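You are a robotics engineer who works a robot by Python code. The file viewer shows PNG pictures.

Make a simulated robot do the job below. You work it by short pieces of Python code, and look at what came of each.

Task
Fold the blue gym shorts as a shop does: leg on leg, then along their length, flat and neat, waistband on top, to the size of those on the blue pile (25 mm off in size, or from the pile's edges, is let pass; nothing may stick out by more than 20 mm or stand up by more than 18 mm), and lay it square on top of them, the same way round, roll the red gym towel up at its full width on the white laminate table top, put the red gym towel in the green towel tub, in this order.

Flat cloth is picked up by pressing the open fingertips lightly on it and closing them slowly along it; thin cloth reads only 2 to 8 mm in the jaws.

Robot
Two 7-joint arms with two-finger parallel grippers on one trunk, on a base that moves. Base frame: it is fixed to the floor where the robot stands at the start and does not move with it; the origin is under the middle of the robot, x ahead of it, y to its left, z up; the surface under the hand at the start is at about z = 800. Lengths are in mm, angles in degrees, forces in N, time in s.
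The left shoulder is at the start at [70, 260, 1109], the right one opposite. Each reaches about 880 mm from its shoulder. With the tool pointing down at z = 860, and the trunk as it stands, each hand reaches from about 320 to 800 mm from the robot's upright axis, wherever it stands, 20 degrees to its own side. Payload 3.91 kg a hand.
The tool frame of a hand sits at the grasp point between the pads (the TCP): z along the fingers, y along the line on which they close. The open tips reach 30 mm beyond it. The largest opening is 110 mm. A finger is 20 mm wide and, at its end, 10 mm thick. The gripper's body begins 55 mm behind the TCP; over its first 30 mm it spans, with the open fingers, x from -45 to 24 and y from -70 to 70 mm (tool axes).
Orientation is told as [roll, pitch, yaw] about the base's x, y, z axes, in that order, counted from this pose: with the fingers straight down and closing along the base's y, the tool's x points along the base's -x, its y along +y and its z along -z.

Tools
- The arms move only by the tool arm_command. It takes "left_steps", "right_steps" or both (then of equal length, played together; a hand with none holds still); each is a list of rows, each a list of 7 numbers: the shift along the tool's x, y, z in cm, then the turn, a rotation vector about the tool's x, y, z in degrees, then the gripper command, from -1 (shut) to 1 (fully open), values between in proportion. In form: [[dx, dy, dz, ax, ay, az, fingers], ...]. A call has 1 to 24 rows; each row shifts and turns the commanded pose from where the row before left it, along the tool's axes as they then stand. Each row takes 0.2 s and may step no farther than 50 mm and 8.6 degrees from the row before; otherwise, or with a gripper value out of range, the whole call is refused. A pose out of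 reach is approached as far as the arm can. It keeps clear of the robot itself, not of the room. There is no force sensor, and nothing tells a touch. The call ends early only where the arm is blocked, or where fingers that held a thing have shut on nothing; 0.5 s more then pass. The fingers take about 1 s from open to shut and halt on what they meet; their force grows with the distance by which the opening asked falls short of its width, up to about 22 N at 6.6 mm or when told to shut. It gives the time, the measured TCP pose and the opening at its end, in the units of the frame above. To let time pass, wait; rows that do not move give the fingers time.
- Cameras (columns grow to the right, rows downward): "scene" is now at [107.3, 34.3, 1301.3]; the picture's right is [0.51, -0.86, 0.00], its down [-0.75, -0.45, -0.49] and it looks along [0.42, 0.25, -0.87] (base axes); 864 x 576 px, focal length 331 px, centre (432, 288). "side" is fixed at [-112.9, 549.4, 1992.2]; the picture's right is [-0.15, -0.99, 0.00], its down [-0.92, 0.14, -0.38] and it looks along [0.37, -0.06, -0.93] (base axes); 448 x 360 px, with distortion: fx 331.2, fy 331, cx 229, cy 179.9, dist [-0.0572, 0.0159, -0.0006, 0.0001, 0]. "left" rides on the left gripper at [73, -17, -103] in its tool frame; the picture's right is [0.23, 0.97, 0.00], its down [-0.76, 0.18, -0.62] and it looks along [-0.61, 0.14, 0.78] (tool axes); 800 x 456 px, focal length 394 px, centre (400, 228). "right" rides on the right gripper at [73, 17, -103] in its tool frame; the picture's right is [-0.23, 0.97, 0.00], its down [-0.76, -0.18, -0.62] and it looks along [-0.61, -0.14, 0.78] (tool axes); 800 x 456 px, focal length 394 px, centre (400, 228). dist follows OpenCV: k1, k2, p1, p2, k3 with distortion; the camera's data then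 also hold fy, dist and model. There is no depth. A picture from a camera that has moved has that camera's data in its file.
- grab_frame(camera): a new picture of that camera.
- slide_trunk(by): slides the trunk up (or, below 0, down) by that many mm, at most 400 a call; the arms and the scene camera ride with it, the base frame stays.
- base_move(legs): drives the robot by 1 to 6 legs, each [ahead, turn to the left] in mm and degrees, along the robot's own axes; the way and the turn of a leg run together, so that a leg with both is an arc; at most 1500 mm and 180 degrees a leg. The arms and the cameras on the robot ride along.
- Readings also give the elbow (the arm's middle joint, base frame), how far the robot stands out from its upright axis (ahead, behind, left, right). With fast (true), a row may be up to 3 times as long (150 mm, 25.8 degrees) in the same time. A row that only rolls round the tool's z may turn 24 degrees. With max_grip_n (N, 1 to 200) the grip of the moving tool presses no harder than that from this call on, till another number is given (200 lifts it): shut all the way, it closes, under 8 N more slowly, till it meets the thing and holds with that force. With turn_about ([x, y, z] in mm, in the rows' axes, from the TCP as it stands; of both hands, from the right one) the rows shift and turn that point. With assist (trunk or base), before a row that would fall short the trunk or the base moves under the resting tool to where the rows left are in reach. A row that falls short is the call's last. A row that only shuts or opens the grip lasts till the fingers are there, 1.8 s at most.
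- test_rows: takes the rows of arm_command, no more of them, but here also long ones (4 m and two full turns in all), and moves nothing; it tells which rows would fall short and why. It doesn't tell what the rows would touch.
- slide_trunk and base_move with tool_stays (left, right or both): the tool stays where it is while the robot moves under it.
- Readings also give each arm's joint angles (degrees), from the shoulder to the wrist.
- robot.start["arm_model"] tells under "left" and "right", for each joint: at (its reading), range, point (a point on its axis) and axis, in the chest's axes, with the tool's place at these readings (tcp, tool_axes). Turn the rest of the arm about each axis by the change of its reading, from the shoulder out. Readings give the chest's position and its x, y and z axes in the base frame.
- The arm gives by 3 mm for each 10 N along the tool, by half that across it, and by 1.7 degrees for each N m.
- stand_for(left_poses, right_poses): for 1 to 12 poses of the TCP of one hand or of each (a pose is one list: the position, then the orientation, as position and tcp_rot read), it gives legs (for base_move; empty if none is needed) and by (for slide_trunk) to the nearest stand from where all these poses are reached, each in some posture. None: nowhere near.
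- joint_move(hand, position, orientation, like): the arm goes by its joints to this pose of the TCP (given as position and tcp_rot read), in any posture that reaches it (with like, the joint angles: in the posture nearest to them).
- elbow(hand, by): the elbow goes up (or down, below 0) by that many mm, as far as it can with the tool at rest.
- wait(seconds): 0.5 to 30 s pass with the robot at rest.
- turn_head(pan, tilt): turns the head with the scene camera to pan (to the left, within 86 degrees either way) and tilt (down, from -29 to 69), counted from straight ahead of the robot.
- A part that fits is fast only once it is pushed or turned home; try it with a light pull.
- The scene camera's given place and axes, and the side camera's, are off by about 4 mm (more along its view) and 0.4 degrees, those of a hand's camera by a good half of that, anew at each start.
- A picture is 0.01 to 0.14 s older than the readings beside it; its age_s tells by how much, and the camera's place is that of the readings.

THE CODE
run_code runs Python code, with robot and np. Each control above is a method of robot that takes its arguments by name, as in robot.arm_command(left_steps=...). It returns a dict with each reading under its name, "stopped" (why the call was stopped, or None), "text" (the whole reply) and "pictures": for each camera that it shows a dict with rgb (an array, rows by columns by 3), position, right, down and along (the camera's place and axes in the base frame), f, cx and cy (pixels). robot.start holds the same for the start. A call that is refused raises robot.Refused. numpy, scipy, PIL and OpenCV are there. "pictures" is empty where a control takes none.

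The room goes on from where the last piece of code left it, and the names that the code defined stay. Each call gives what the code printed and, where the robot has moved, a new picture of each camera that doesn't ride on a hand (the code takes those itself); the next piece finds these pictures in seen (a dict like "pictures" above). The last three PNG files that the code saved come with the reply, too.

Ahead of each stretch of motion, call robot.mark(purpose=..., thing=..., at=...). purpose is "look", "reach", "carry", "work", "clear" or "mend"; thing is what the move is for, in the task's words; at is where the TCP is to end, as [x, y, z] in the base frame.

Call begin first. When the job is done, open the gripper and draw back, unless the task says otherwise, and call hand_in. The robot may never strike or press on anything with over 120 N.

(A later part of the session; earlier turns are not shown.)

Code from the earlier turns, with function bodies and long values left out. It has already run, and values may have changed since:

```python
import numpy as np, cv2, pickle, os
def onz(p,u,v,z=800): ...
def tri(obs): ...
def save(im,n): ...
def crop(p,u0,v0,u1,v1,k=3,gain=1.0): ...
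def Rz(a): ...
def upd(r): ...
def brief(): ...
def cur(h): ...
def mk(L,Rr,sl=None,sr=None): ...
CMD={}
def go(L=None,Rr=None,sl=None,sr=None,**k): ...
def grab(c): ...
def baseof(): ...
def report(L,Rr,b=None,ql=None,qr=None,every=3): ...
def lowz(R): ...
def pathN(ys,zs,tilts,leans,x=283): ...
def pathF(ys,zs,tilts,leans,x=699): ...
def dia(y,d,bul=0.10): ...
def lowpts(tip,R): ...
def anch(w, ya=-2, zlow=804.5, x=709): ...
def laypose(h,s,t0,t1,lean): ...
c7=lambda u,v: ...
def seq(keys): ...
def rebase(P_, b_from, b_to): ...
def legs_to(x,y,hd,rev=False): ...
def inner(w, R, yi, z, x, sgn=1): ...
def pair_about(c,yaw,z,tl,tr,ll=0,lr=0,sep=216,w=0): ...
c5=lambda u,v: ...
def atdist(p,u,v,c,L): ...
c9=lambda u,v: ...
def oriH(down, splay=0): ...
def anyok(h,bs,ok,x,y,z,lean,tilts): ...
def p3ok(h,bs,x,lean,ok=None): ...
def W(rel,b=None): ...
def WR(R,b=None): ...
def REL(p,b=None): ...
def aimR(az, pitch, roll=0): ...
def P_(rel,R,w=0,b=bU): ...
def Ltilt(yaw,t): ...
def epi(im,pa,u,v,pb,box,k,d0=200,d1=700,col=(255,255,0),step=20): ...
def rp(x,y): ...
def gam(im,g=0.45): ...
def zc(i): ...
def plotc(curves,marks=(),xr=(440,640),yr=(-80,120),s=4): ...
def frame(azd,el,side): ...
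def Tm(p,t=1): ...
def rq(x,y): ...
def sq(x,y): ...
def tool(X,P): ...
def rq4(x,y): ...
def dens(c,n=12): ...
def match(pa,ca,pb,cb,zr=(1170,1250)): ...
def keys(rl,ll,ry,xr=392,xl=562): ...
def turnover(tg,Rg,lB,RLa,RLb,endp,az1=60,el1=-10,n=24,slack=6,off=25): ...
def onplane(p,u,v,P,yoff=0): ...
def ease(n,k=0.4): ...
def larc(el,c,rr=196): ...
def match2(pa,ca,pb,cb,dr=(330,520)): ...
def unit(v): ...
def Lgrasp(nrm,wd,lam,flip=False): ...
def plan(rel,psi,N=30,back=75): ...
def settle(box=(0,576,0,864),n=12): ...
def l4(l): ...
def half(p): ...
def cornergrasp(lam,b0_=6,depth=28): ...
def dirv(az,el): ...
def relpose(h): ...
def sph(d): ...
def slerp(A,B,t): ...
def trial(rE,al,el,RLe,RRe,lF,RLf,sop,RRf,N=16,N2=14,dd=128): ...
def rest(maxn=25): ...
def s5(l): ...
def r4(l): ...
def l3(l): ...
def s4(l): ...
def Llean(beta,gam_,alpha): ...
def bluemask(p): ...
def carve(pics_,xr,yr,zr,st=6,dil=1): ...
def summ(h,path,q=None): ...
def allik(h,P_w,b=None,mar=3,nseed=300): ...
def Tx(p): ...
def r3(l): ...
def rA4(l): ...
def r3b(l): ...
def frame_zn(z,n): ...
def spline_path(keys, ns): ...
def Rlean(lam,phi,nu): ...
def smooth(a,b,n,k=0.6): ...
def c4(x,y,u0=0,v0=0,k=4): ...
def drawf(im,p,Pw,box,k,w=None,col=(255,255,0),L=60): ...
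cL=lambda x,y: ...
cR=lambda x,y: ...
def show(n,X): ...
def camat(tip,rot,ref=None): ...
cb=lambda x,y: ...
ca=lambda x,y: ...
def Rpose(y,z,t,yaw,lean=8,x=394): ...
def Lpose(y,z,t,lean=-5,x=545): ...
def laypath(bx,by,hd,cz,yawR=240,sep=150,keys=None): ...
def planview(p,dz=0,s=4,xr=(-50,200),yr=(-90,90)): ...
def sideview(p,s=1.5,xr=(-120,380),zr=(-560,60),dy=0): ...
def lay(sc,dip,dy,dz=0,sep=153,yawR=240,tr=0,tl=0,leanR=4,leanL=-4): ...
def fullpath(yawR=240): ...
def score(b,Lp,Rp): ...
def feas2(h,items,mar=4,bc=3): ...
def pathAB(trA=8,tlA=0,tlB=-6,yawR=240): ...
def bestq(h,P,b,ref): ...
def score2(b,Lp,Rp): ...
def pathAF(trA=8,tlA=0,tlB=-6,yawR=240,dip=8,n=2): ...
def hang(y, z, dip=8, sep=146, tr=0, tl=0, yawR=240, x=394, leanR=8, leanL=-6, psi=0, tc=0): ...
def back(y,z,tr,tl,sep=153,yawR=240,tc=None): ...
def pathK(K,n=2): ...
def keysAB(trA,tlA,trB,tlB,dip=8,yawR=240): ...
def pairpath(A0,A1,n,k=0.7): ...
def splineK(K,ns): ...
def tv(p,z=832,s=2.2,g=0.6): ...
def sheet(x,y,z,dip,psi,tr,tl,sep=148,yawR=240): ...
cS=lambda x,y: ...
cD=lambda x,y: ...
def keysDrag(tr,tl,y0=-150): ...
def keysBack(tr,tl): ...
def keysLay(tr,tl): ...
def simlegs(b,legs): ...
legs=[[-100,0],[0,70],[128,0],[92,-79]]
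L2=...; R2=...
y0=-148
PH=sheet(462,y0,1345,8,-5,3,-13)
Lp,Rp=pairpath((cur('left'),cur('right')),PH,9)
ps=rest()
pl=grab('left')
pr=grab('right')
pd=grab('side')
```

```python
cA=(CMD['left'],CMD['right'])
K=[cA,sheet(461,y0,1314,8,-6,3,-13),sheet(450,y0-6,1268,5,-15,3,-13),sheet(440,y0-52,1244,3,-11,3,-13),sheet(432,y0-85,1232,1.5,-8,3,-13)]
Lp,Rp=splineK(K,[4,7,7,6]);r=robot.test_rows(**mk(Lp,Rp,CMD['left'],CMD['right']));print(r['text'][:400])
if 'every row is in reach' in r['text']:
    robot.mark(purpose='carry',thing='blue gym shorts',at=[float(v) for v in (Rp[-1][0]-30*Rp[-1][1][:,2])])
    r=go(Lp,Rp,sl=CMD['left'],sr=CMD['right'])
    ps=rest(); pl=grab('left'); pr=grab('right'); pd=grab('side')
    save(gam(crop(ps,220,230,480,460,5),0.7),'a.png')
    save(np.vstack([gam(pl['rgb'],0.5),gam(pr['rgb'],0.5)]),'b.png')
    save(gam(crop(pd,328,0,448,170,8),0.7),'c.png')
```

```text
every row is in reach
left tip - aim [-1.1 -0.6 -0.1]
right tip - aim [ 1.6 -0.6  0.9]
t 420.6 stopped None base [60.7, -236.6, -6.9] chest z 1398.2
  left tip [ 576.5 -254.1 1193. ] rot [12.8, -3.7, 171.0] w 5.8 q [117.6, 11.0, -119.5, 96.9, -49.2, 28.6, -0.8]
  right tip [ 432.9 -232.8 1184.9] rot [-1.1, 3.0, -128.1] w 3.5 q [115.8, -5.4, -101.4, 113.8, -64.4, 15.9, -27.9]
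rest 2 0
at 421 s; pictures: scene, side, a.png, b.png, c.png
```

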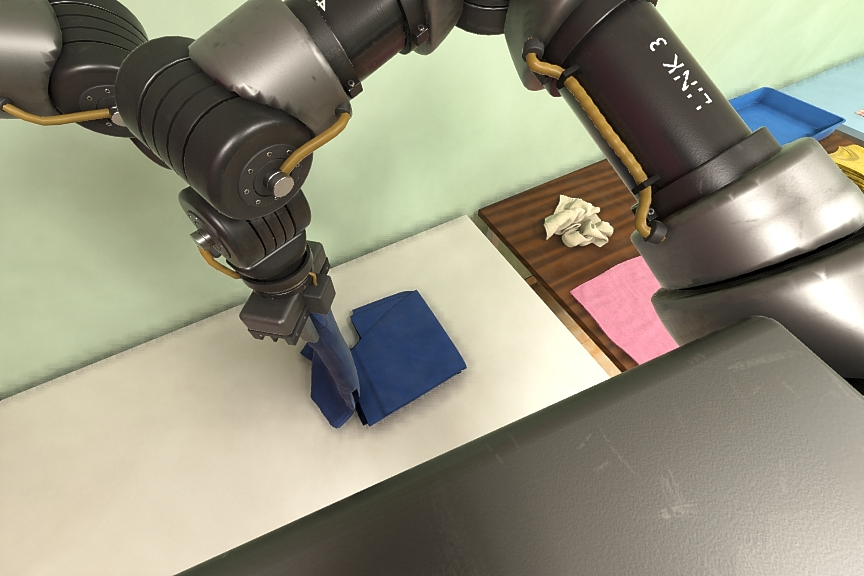

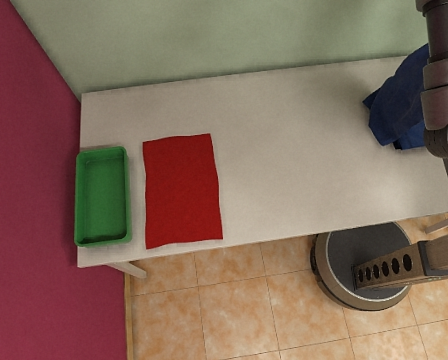

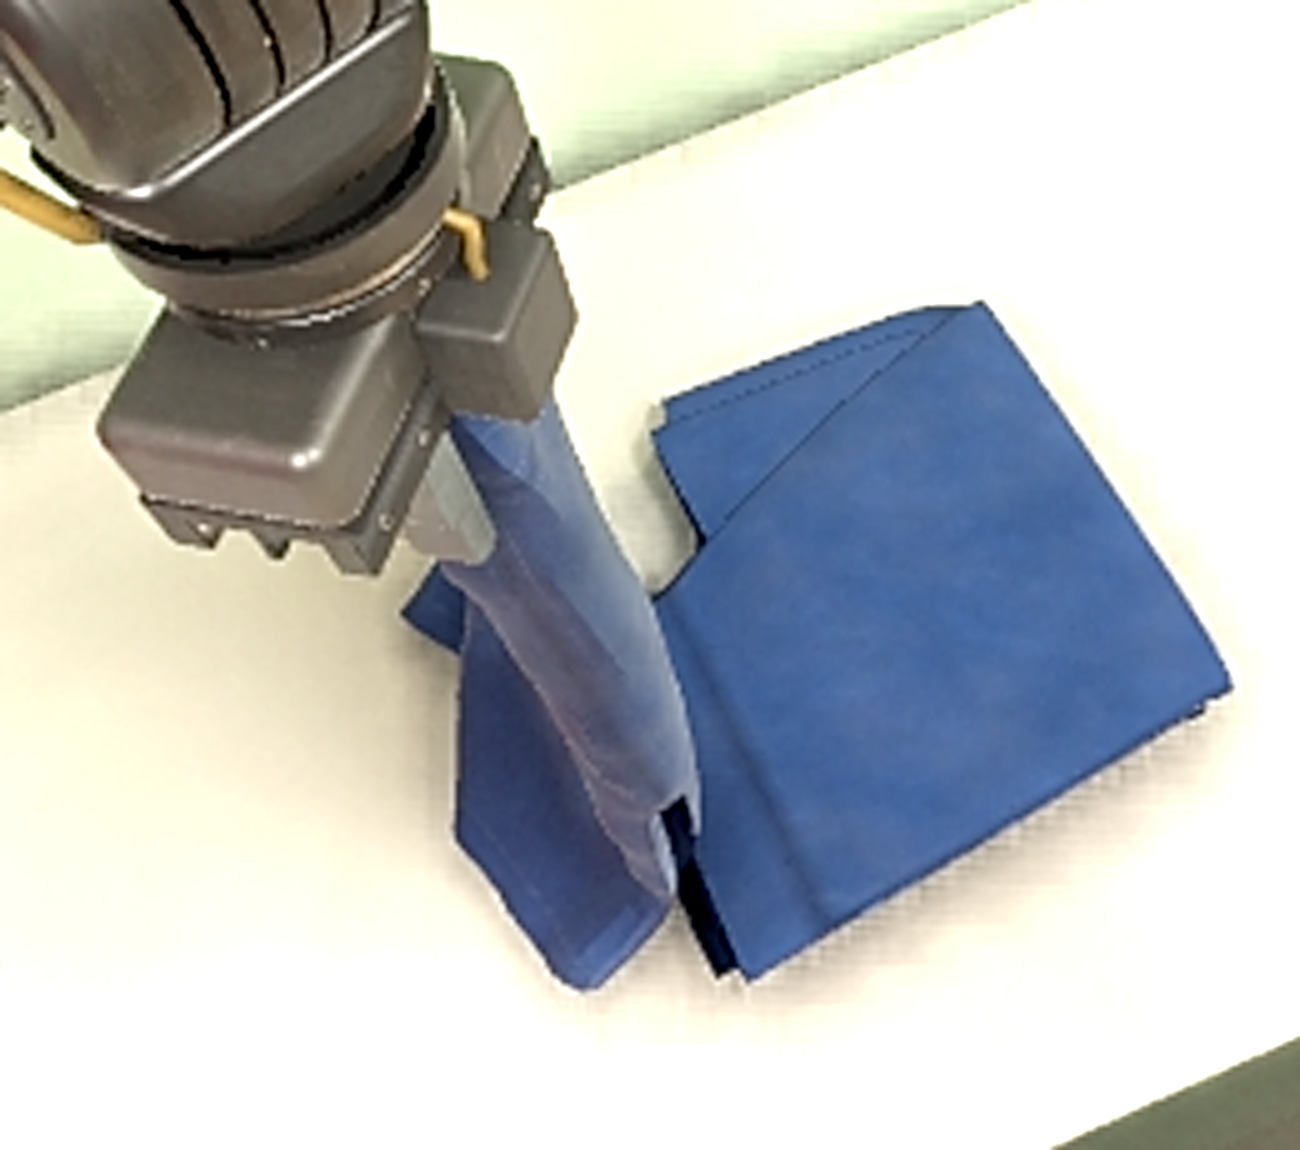

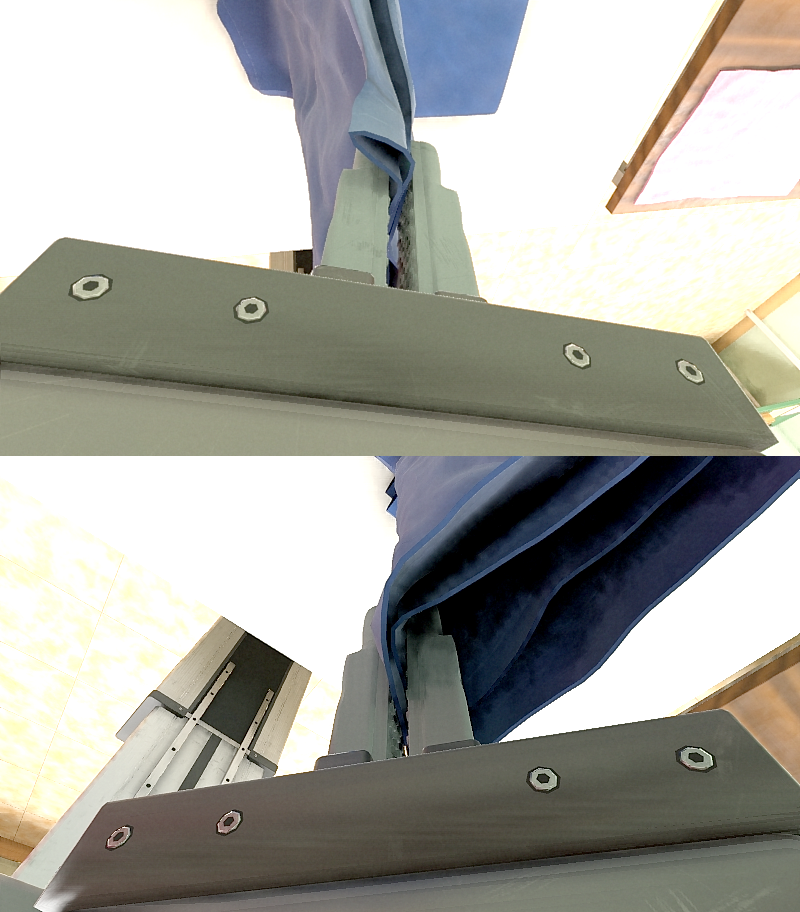

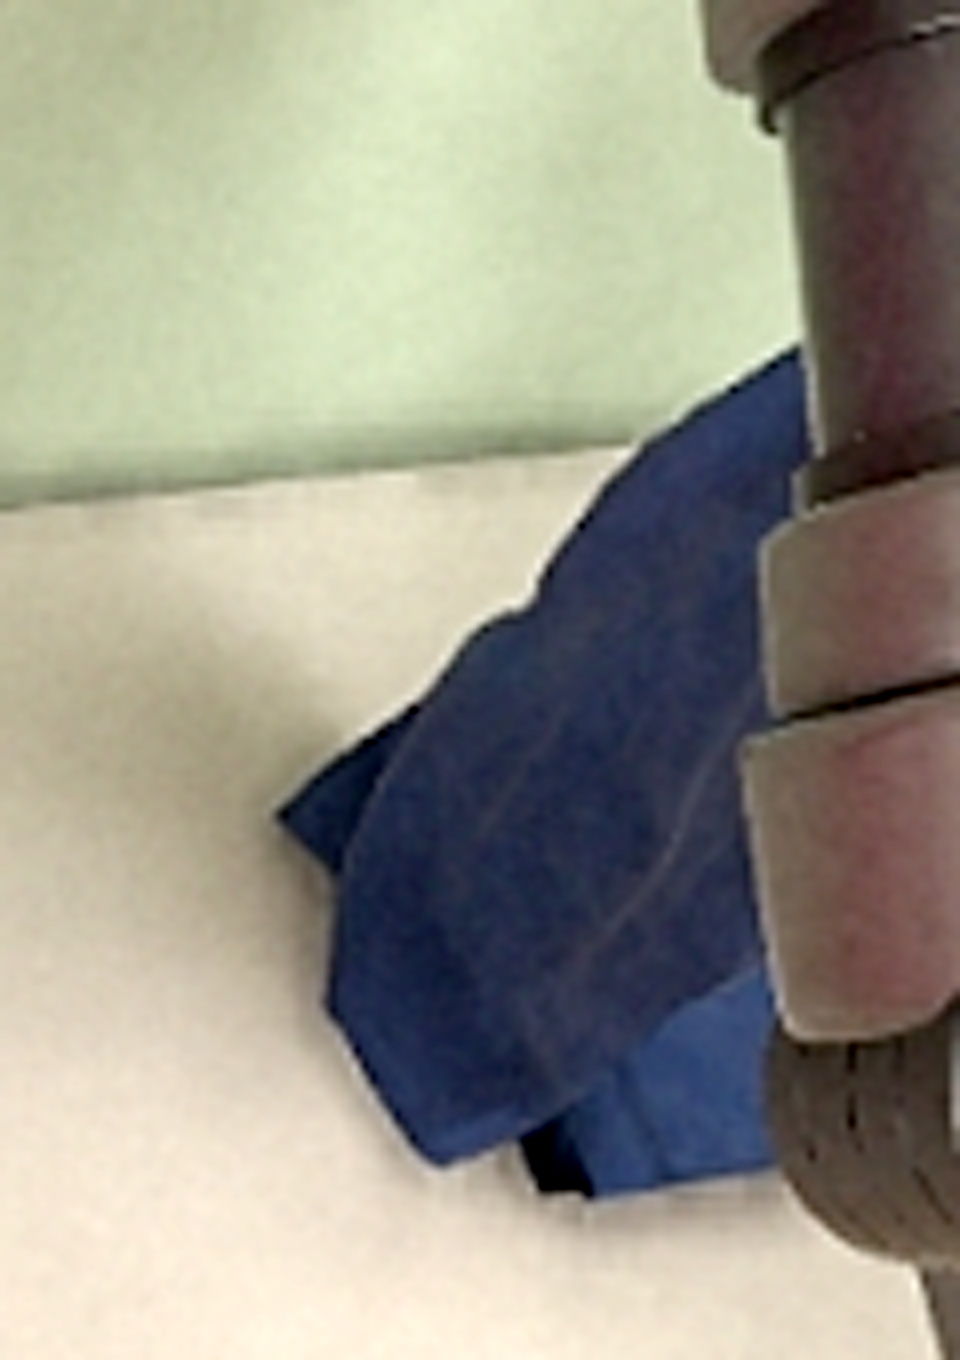

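```python
cA=(CMD['left'],CMD['right'])
def sheet2(x,y,z,dip,psi,tr=3,tl=-15,sep=148,lr=2,ll=-2,yawR=240): return hang(y,z,dip=dip,sep=sep,x=x,psi=psi,yawR=yawR,tr=tr,tl=tl,leanR=lr,leanL=ll)
for dip,x,lr,ll in[(11,508,4,2),(14,530,6,4),(17,545,8,6)]:
    PH=sheet2(x,-250,1385+(dip-11)*3,dip,-(dip+4),lr=lr,ll=ll)
    K=[cA,sheet2(425,-215,1285,9,-10),sheet2(440,-205,1350,dip,-10,lr=lr,ll=ll),sheet2(470,-220,1385,dip,-12,lr=lr,ll=ll),PH]
    Lp,Rp=splineK(K,[6,6,5,7]);r=robot.test_rows(**mk(Lp,Rp,CMD['left'],CMD['right']));print(dip,PH[0][0].round(),PH[1][0].round(),r['text'][:400]);report(Lp,Rp,every=12)
```

```text
11 [ 642. -286. 1322.] [ 500. -247. 1338.] every row is in reach
0 [117, 13, -117, 98, -52, 29, -2] 0 [119, -7, -104, 114, -59, 19, -26] 0 pair 44 body 67 25
12 [126, 14, -117, 90, -57, 47, -11] 0 [134, -6, -103, 100, -54, 45, -30] 0 pair 43 body 63 13
23 [126, -4, -130, 61, -56, 67, -26] 0 [136, -4, -112, 91, -55, 51, -39] 0 pair 17 body 29 19
14 [ 659. -292. 1324.] [ 520. -246. 1347.] every row is in reach
0 [117, 13, -117, 98, -52, 29, -2] 0 [119, -7, -104, 114, -59, 19, -26] 0 pair 44 body 67 25
12 [125, 14, -117, 91, -56, 47, -11] 0 [134, -6, -103, 100, -54, 45, -30] 0 pair 39 body 64 13
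23 [124, -9, -140, 51, -52, 77, -30] 0 [137, -6, -116, 85, -55, 56, -41] 0 pair -4 body 20 15
17 [ 668. -297. 1326.] [ 534. -245. 1357.] left hand would fall short: row 24 (row 24: the arm would meet the other arm; short by 8.0 mm and 1.0 degrees; another posture of the arm reaches the last pose; with assist the robot looks for a place from which the rows are in reach)
right hand would fall short: row 24 (row 24: the arm would meet the other arm; short by 8.0 mm and 1.0 degrees; the last pose is in reach with the trunk moved by -10
0 [117, 13, -117, 98, -52, 29, -2] 0 [119, -7, -104, 114, -59, 19, -26] 0 pair 44 body 67 25
12 [124, 14, -117, 92, -56, 47, -10] 0 [134, -6, -103, 100, -53, 46, -30] 0 pair 36 body 65 14
23 [124, -11, -145, 49, -41, 82, -25] 5 [137, -7, -118, 80, -54, 59, -40] 0 pair -17 body 19 11
at 421 s; pictures: scene, side
```

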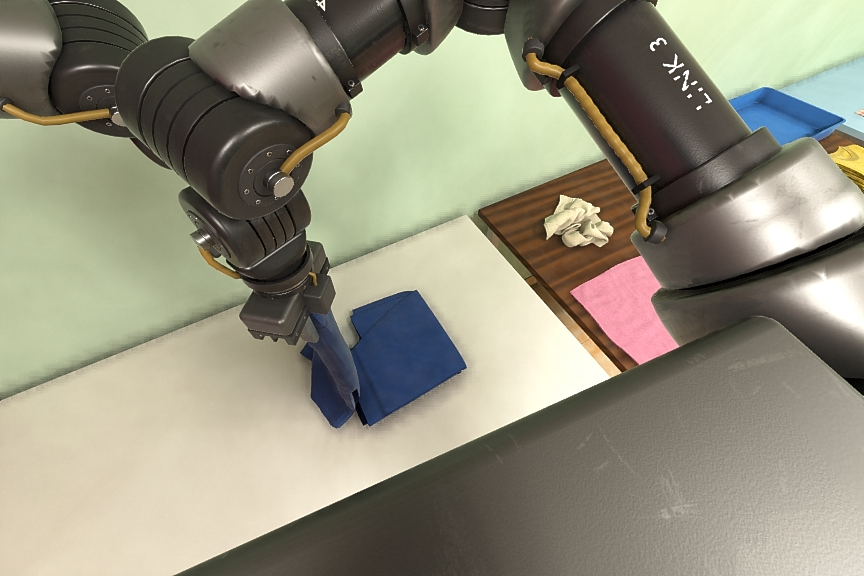

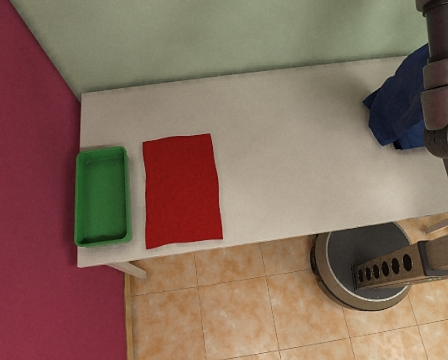

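```python
PH=sheet2(513,-250,1392,12,-16,tl=-19,lr=4,ll=2)
K=[cA,sheet2(425,-215,1285,10,-10),sheet2(445,-205,1350,18,-10,lr=6,ll=4),sheet2(480,-220,1395,17,-12,lr=6,ll=4,tl=-17),PH]
Lp,Rp=splineK(K,[6,6,5,7]);r=robot.test_rows(**mk(Lp,Rp,CMD['left'],CMD['right']));print(r['text'][:400]);report(Lp,Rp,every=6)
if 'every row is in reach' in r['text']:
    robot.mark(purpose='mend',thing='blue gym shorts',at=[float(v) for v in (Rp[-1][0]-30*Rp[-1][1][:,2])])
    r=go(Lp,Rp,sl=CMD['left'],sr=CMD['right'])
    ps=rest(); pl=grab('left'); pr=grab('right'); pd=grab('side')
    save(gam(crop(ps,200,150,480,460,4),0.7),'a.png')
    save(np.vstack([gam(pl['rgb'],0.5),gam(pr['rgb'],0.5)]),'b.png')
    save(gam(crop(pd,328,0,448,170,8),0.7),'c.png')
```

```text
every row is in reach
0 [117, 13, -117, 98, -52, 29, -2] 0 [119, -7, -104, 114, -59, 19, -26] 0 pair 44 body 67 26
6 [118, 14, -116, 94, -56, 41, -9] 0 [126, -6, -103, 107, -54, 35, -26] 0 pair 46 body 69 20
12 [124, 13, -119, 87, -57, 52, -14] 0 [133, -6, -105, 97, -53, 50, -32] 0 pair 35 body 62 14
18 [126, 4, -126, 70, -56, 64, -23] 0 [137, -6, -111, 90, -53, 56, -38] 0 pair 21 body 43 13
23 [125, -3, -131, 59, -53, 70, -27] 0 [137, -4, -114, 89, -54, 54, -40] 0 pair 14 body 32 17
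left tip - aim [-0.9 -1.4  0.7]
right tip - aim [ 1.2 -1.6 -0.2]
t 426.7 stopped None base [60.7, -236.6, -6.9] chest z 1398.1
  left tip [ 644.2 -289.3 1327.7] rot [19.2, -9.9, 160.7] w 5.8 q [125.0, -3.7, -132.8, 58.0, -50.1, 72.0, -24.7]
  right tip [ 505.6 -248.5 1344.7] rot [-8.8, -1.3, -135.6] w 3.7 q [130.6, -3.2, -103.8, 85.4, -70.9, 49.3, -48.4]
rest 4 0
at 429 s; pictures: scene, side, a.png, b.png, c.png
```

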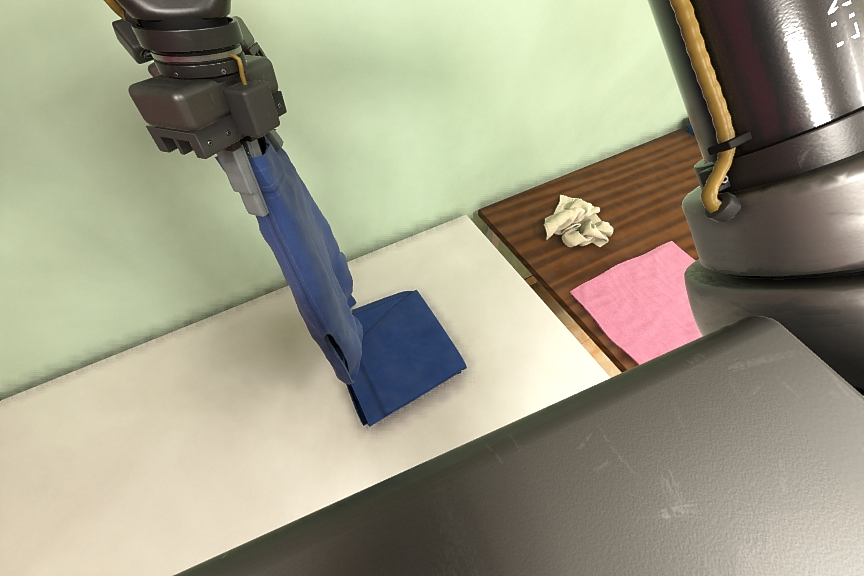

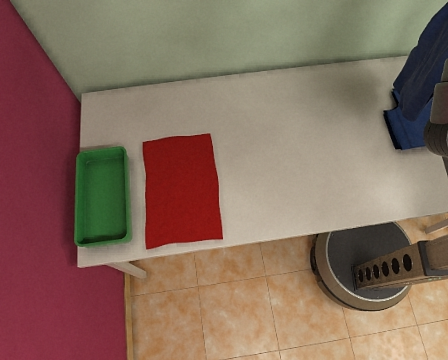

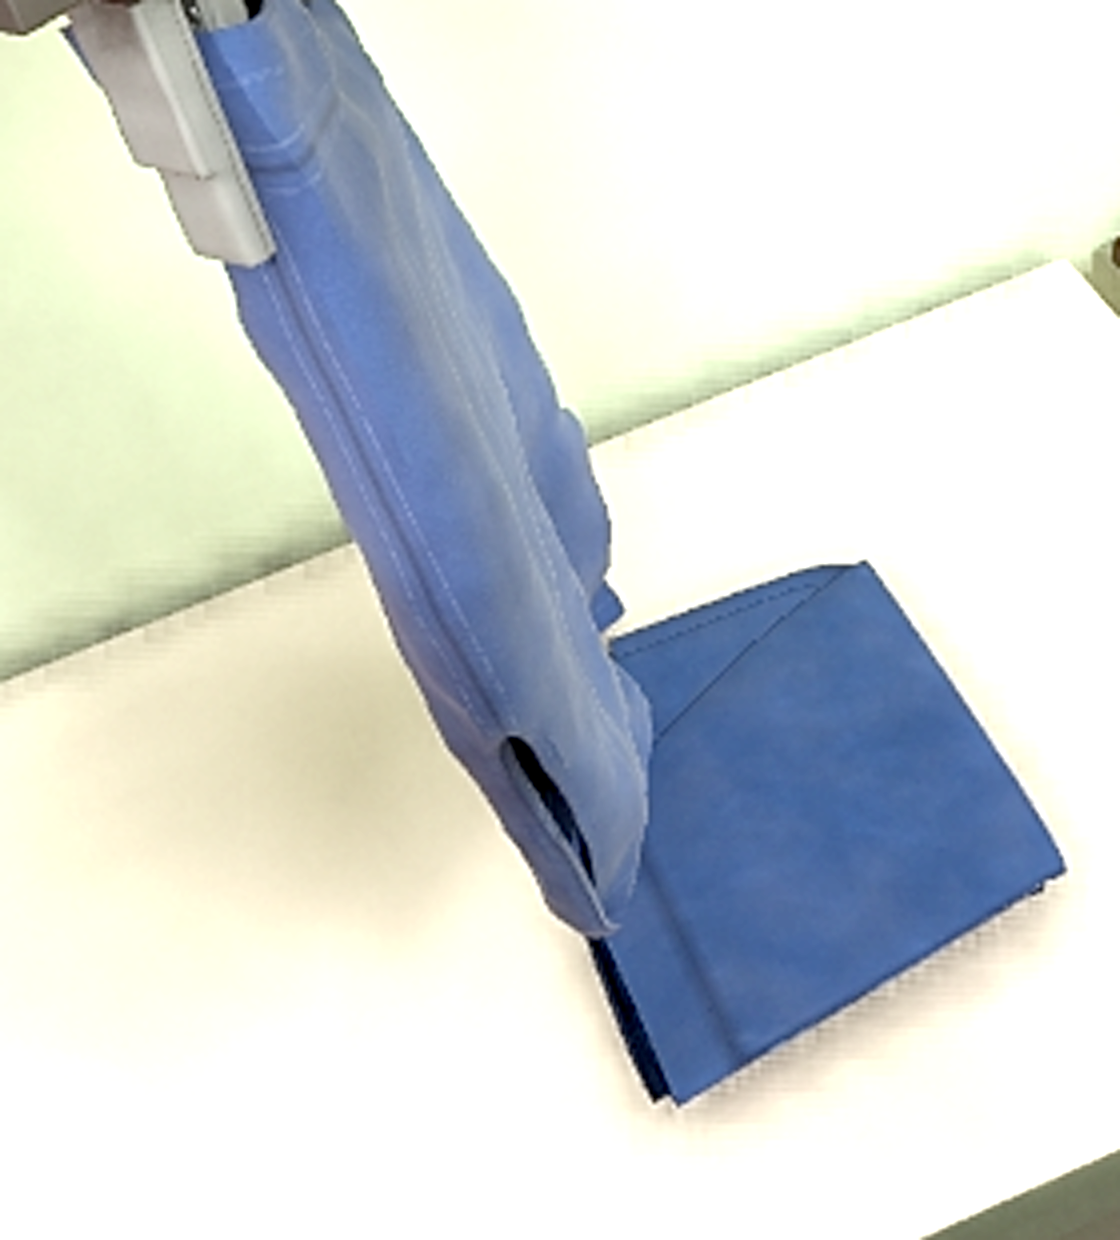

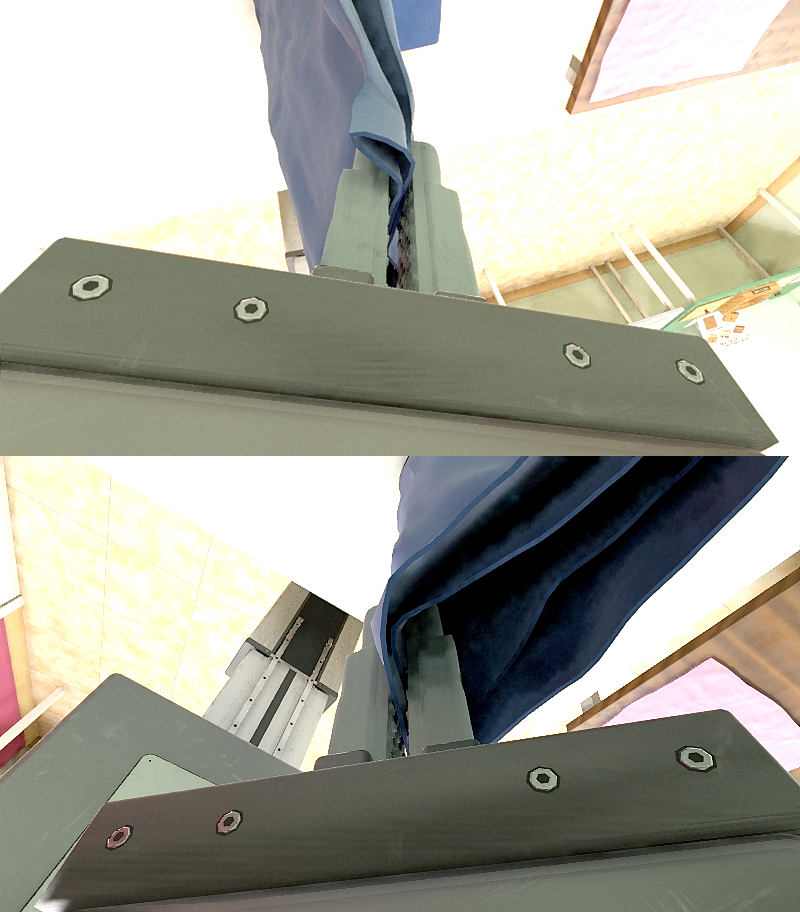

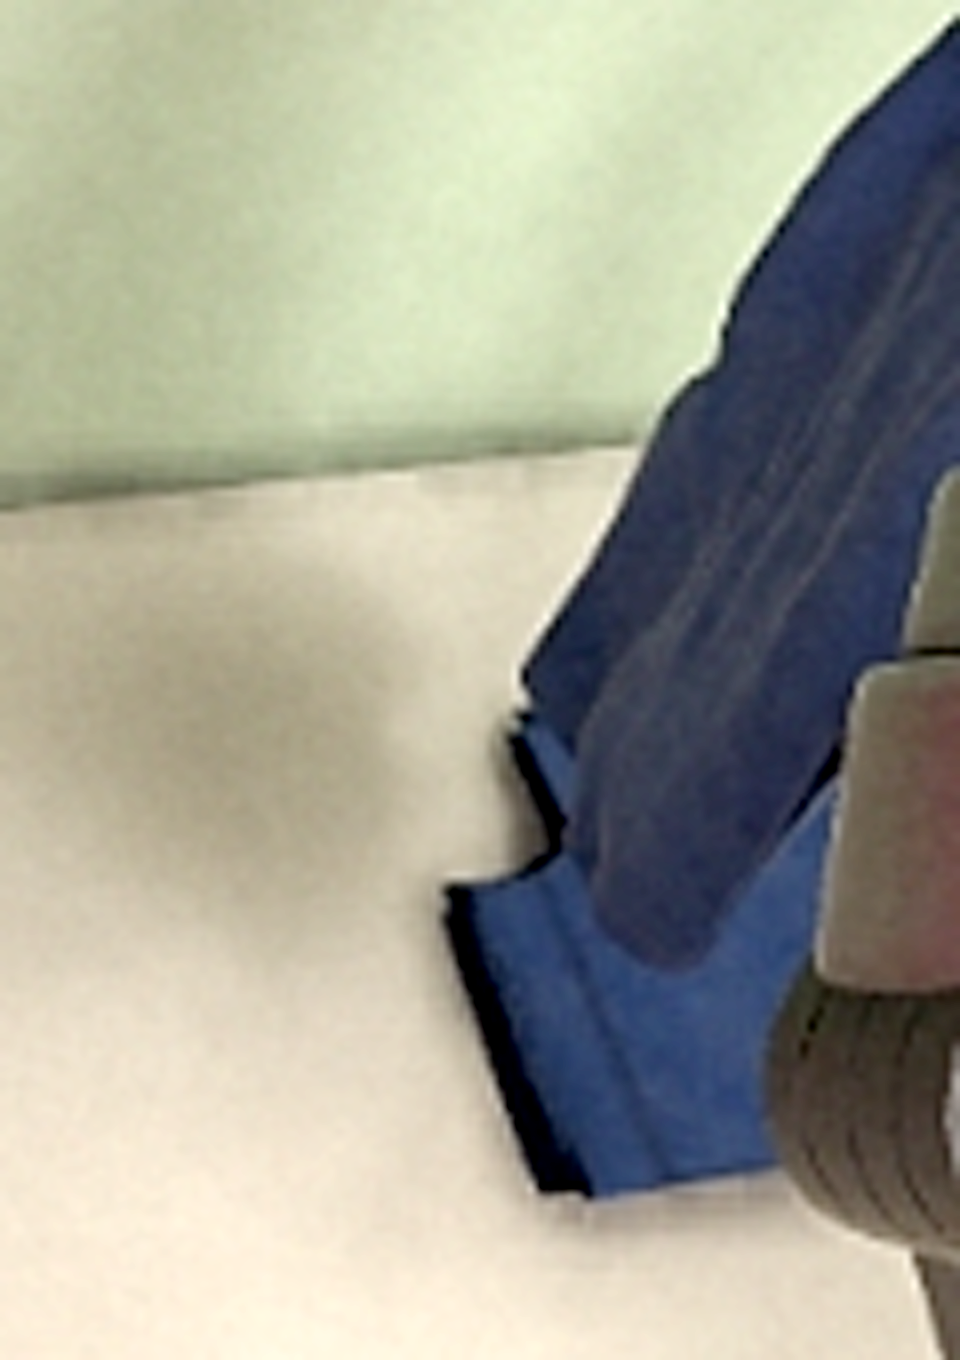

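```python
cS=lambda x,y:(200+x/4,150+y/4);cD=lambda x,y:(328+x/8,y/8)
print('inner corner',tri([(ps,*cS(615,932)),(pd,*cD(705,962))]))
for q in [(615,932),(555,912),(650,790),(652,710),(622,612)]:
    print('S',q,[onz(ps,*cS(*q),z).round().tolist() for z in (850,880,910,930)])
for q in [(705,962),(600,925),(568,810),(572,750),(523,680)]:
    print('D',q,[onz(pd,*cD(*q),z).round().tolist() for z in (850,880,910,930)])
save(gam(crop(ps,310,240,400,400,8),0.6),'a.png')
```

```text
inner corner (array([ 444.3, -245.8,  943.3]), [0.4, 0.4])
S (615, 932) [[483.0, -242.0, 850.0], [470.0, -243.0, 880.0], [458.0, -244.0, 910.0], [449.0, -245.0, 930.0]]
S (555, 912) [[511.0, -216.0, 850.0], [497.0, -218.0, 880.0], [483.0, -220.0, 910.0], [474.0, -222.0, 930.0]]
S (650, 790) [[555.0, -293.0, 850.0], [540.0, -292.0, 880.0], [525.0, -291.0, 910.0], [514.0, -291.0, 930.0]]
S (652, 710) [[606.0, -315.0, 850.0], [589.0, -313.0, 880.0], [571.0, -312.0, 910.0], [560.0, -311.0, 930.0]]
S (622, 612) [[685.0, -326.0, 850.0], [664.0, -323.0, 880.0], [643.0, -321.0, 910.0], [630.0, -320.0, 930.0]]
D (705, 962) [[494.0, -317.0, 850.0], [478.0, -294.0, 880.0], [462.0, -271.0, 910.0], [452.0, -256.0, 930.0]]
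D (600, 925) [[523.0, -270.0, 850.0], [507.0, -248.0, 880.0], [490.0, -227.0, 910.0], [479.0, -212.0, 930.0]]
D (568, 810) [[594.0, -278.0, 850.0], [575.0, -256.0, 880.0], [557.0, -234.0, 910.0], [544.0, -220.0, 930.0]]
D (572, 750) [[630.0, -293.0, 850.0], [611.0, -271.0, 880.0], [591.0, -249.0, 910.0], [578.0, -234.0, 930.0]]
D (523, 680) [[678.0, -283.0, 850.0], [657.0, -261.0, 880.0], [636.0, -239.0, 910.0], [622.0, -225.0, 930.0]]
at 429 s; pictures: a.png
```

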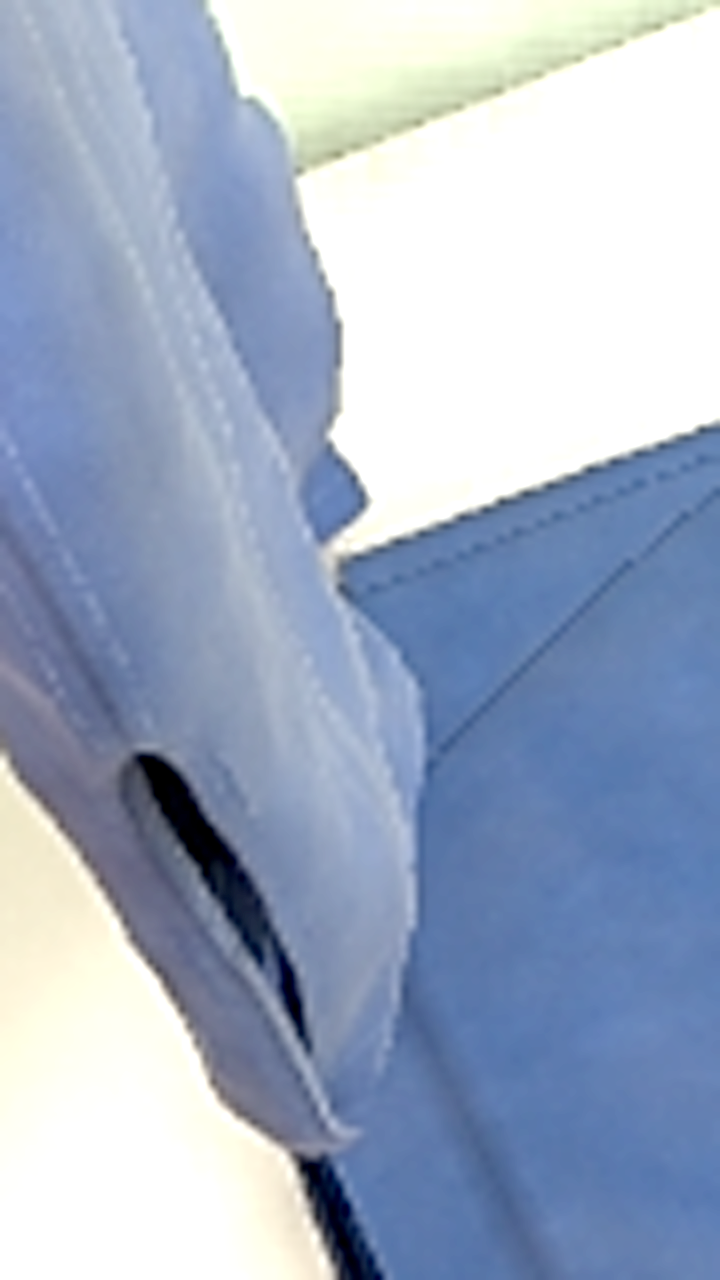

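```python
cA=(CMD['left'],CMD['right'])
K=[cA,sheet2(530,-240,1362,12,-16,tl=-21,lr=4,ll=2),sheet2(527,-252,1335,12,-17,tl=-21,lr=4,ll=2),sheet2(503,-284,1285,10,-18,tl=-20,lr=4,ll=1),sheet2(468,-330,1268,5,-11,tl=-18,lr=3,ll=-1),sheet2(432,-380,1258,1,-5,tl=-16)]
Lp,Rp=splineK(K,[5,3,6,5,5]);r=robot.test_rows(**mk(Lp,Rp,CMD['left'],CMD['right']));print(r['text'][:400]);report(Lp,Rp,every=5)
if 'every row is in reach' in r['text']:
    robot.mark(purpose='carry',thing='blue gym shorts',at=[float(v) for v in (Rp[-1][0]-30*Rp[-1][1][:,2])])
    r=go(Lp,Rp,sl=CMD['left'],sr=CMD['right'])
    ps=rest(); pl=grab('left'); pr=grab('right'); pd=grab('side')
    save(gam(crop(ps,260,200,500,450,5),0.7),'a.png')
    save(np.hstack([tv(ps),tv(pl)]),'b.png')
    save(gam(crop(pd,348,20,448,170,8),0.6),'c.png')
```

```text
every row is in reach
0 [124, -2, -132, 59, -52, 70, -27] 0 [134, -5, -109, 86, -62, 52, -44] 0 pair 14 body 33 17
5 [120, -1, -130, 57, -53, 67, -30] 0 [132, -6, -114, 87, -55, 50, -41] 0 pair 18 body 40 16
10 [115, -2, -125, 60, -53, 59, -28] 0 [127, -2, -113, 96, -55, 40, -36] 0 pair 29 body 40 29
15 [113, -2, -119, 66, -54, 48, -20] 0 [125, 4, -112, 109, -55, 30, -34] 0 pair 44 body 41 42
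20 [114, -3, -113, 74, -54, 37, -5] 0 [125, 11, -112, 123, -56, 21, -36] 0 pair 46 body 39 57
23 [114, -5, -111, 78, -54, 32, 3] 0 [126, 15, -112, 131, -56, 17, -37] 0 pair 44 body 34 65
left tip - aim [-1.9 -1.4 -0. ]
right tip - aim [ 0.5 -0.8  0.4]
t 434.0 stopped None base [60.7, -236.6, -6.9] chest z 1398.8
  left tip [ 576.9 -394.2 1220.4] rot [15.9, -3.2, 173.8] w 5.8 q [114.8, -6.0, -112.5, 76.3, -52.7, 33.5, 3.3]
  right tip [ 432.2 -380.1 1210.5] rot [-0.9, 3.2, -124.9] w 3.5 q [121.0, 17.3, -105.8, 129.9, -63.5, 16.8, -38.8]
rest 4 0
at 436 s; pictures: scene, side, a.png, b.png, c.png
```

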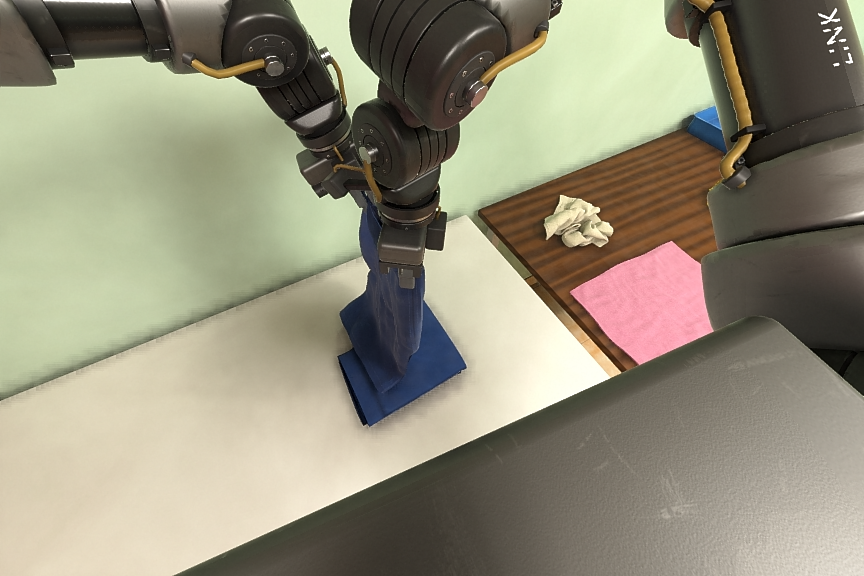

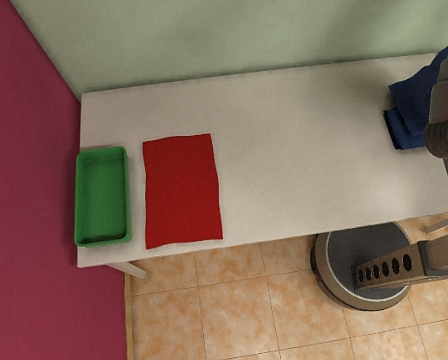

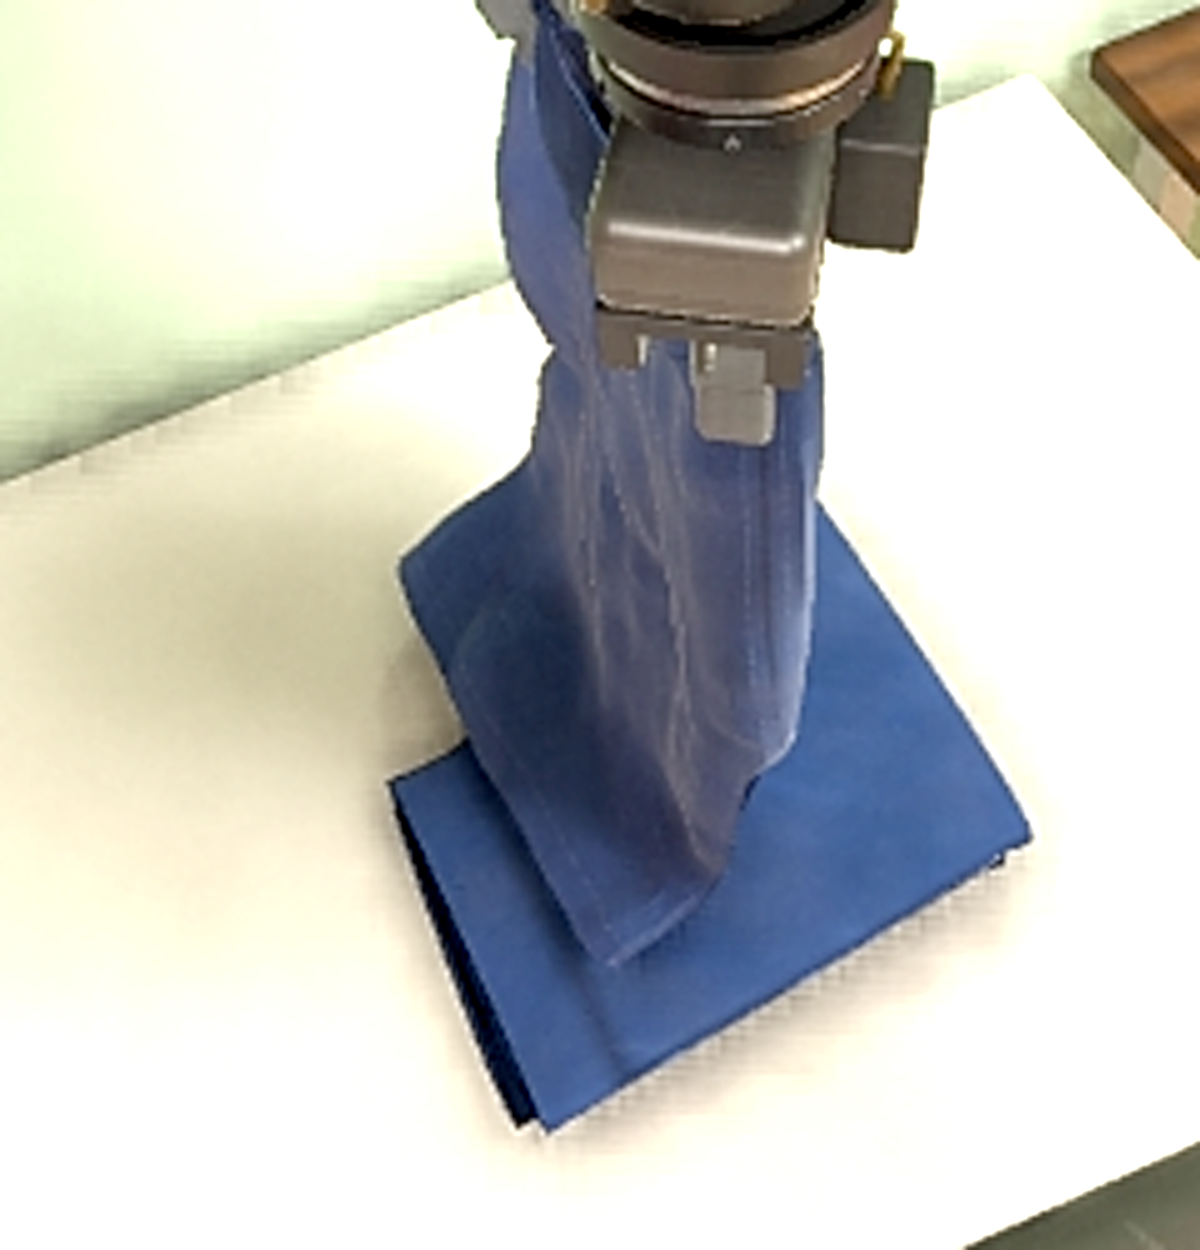

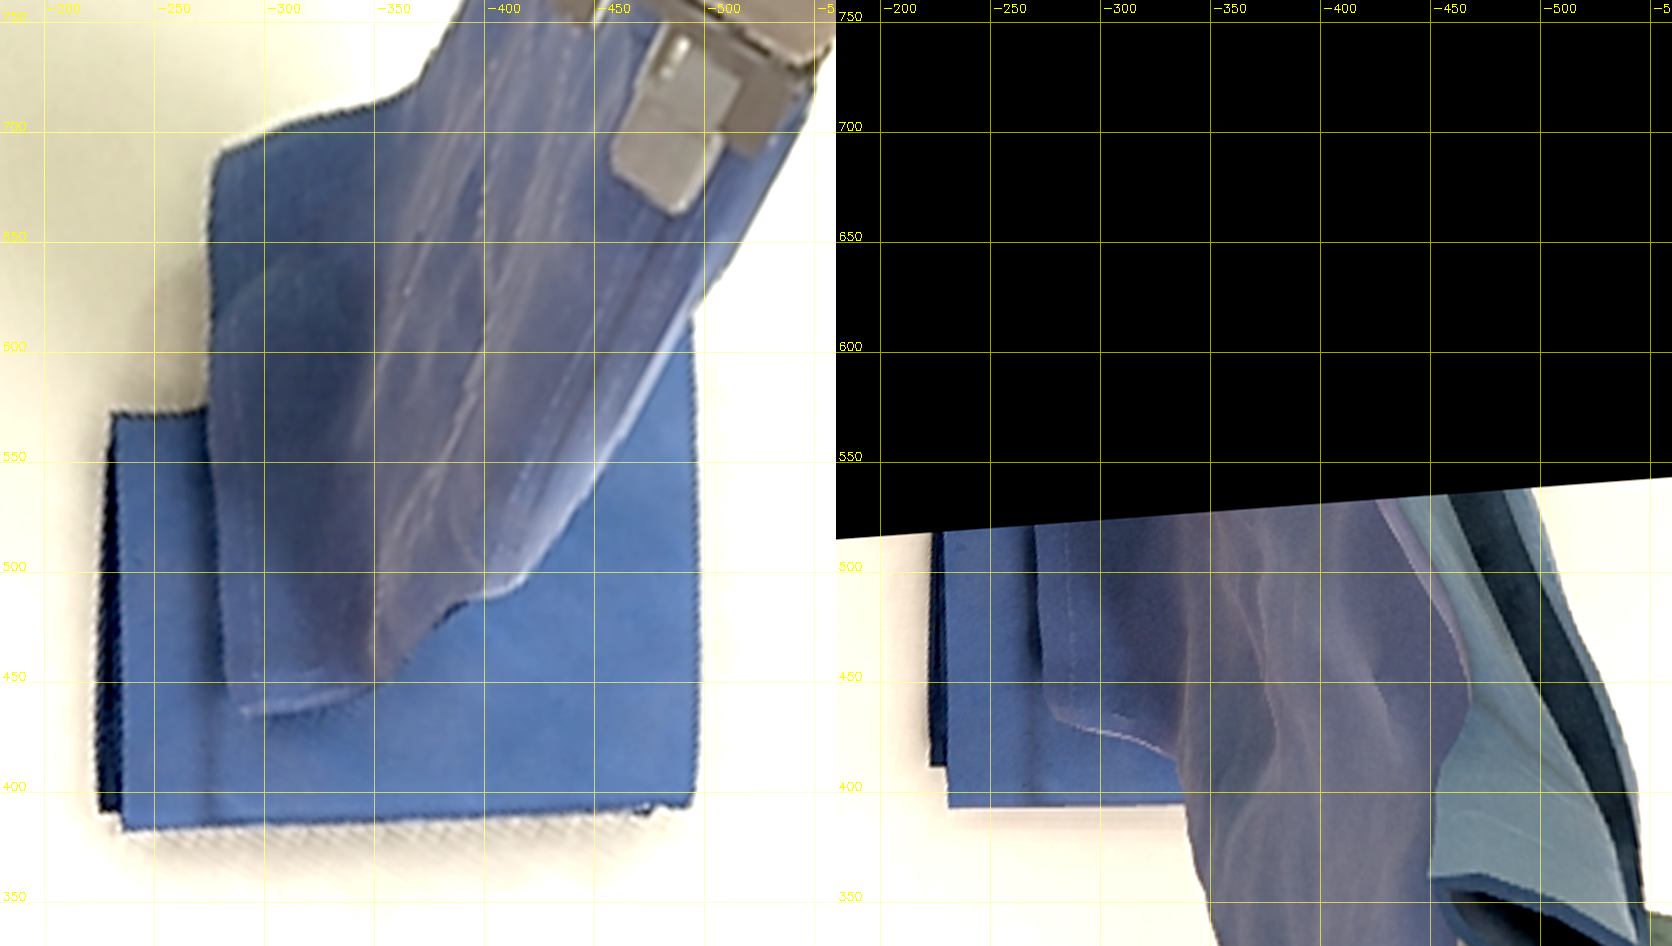

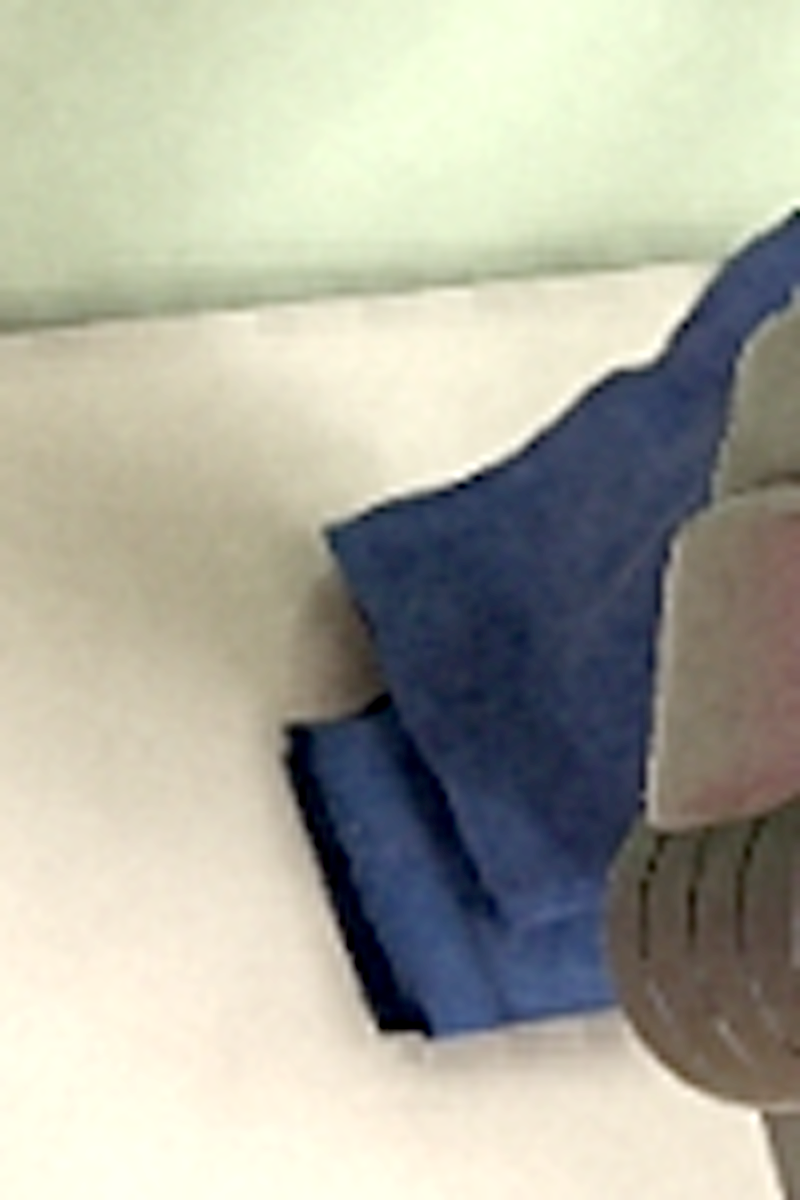

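```python
cA=(CMD['left'],CMD['right'])
K=[cA,sheet2(413,-419,1257,-1,-3,tl=-17)]
Lp,Rp=splineK(K,[6]);r=robot.test_rows(**mk(Lp,Rp,CMD['left'],CMD['right']));print(r['text'][:400]);report(Lp,Rp,every=5)
if 'every row is in reach' in r['text']:
    r=go(Lp,Rp,sl=CMD['left'],sr=CMD['right'])
    ps=rest(); pl=grab('left'); pr=grab('right'); pd=grab('side')
    save(gam(crop(ps,280,200,520,450,5),0.7),'a.png')
    save(np.hstack([tv(ps),tv(pl)]),'b.png')
    save(gam(crop(pd,348,20,448,170,8),0.6),'c.png')
```

```text
every row is in reach
0 [115, -5, -111, 78, -53, 31, 5] 0 [124, 17, -109, 132, -60, 16, -37] 0 pair 44 body 33 70
5 [115, -8, -109, 78, -54, 28, 9] 0 [129, 20, -115, 138, -55, 13, -39] 0 pair 44 body 27 75
left tip - aim [-1.6 -1.1 -0.4]
right tip - aim [ 0.8 -0.8  0.1]
t 437.7 stopped None base [60.7, -236.6, -6.9] chest z 1398.4
  left tip [ 559.8 -427.9 1224.1] rot [17.2, -1.1, 176.6] w 5.8 q [115.6, -8.9, -110.8, 77.6, -51.1, 29.4, 10.5]
  right tip [ 415.1 -419.1 1209.2] rot [0.8, 4.3, -123.0] w 3.5 q [122.0, 23.7, -106.1, 137.5, -64.3, 14.0, -40.0]
rest 2 0
at 439 s; pictures: scene, side, a.png, b.png, c.png
```

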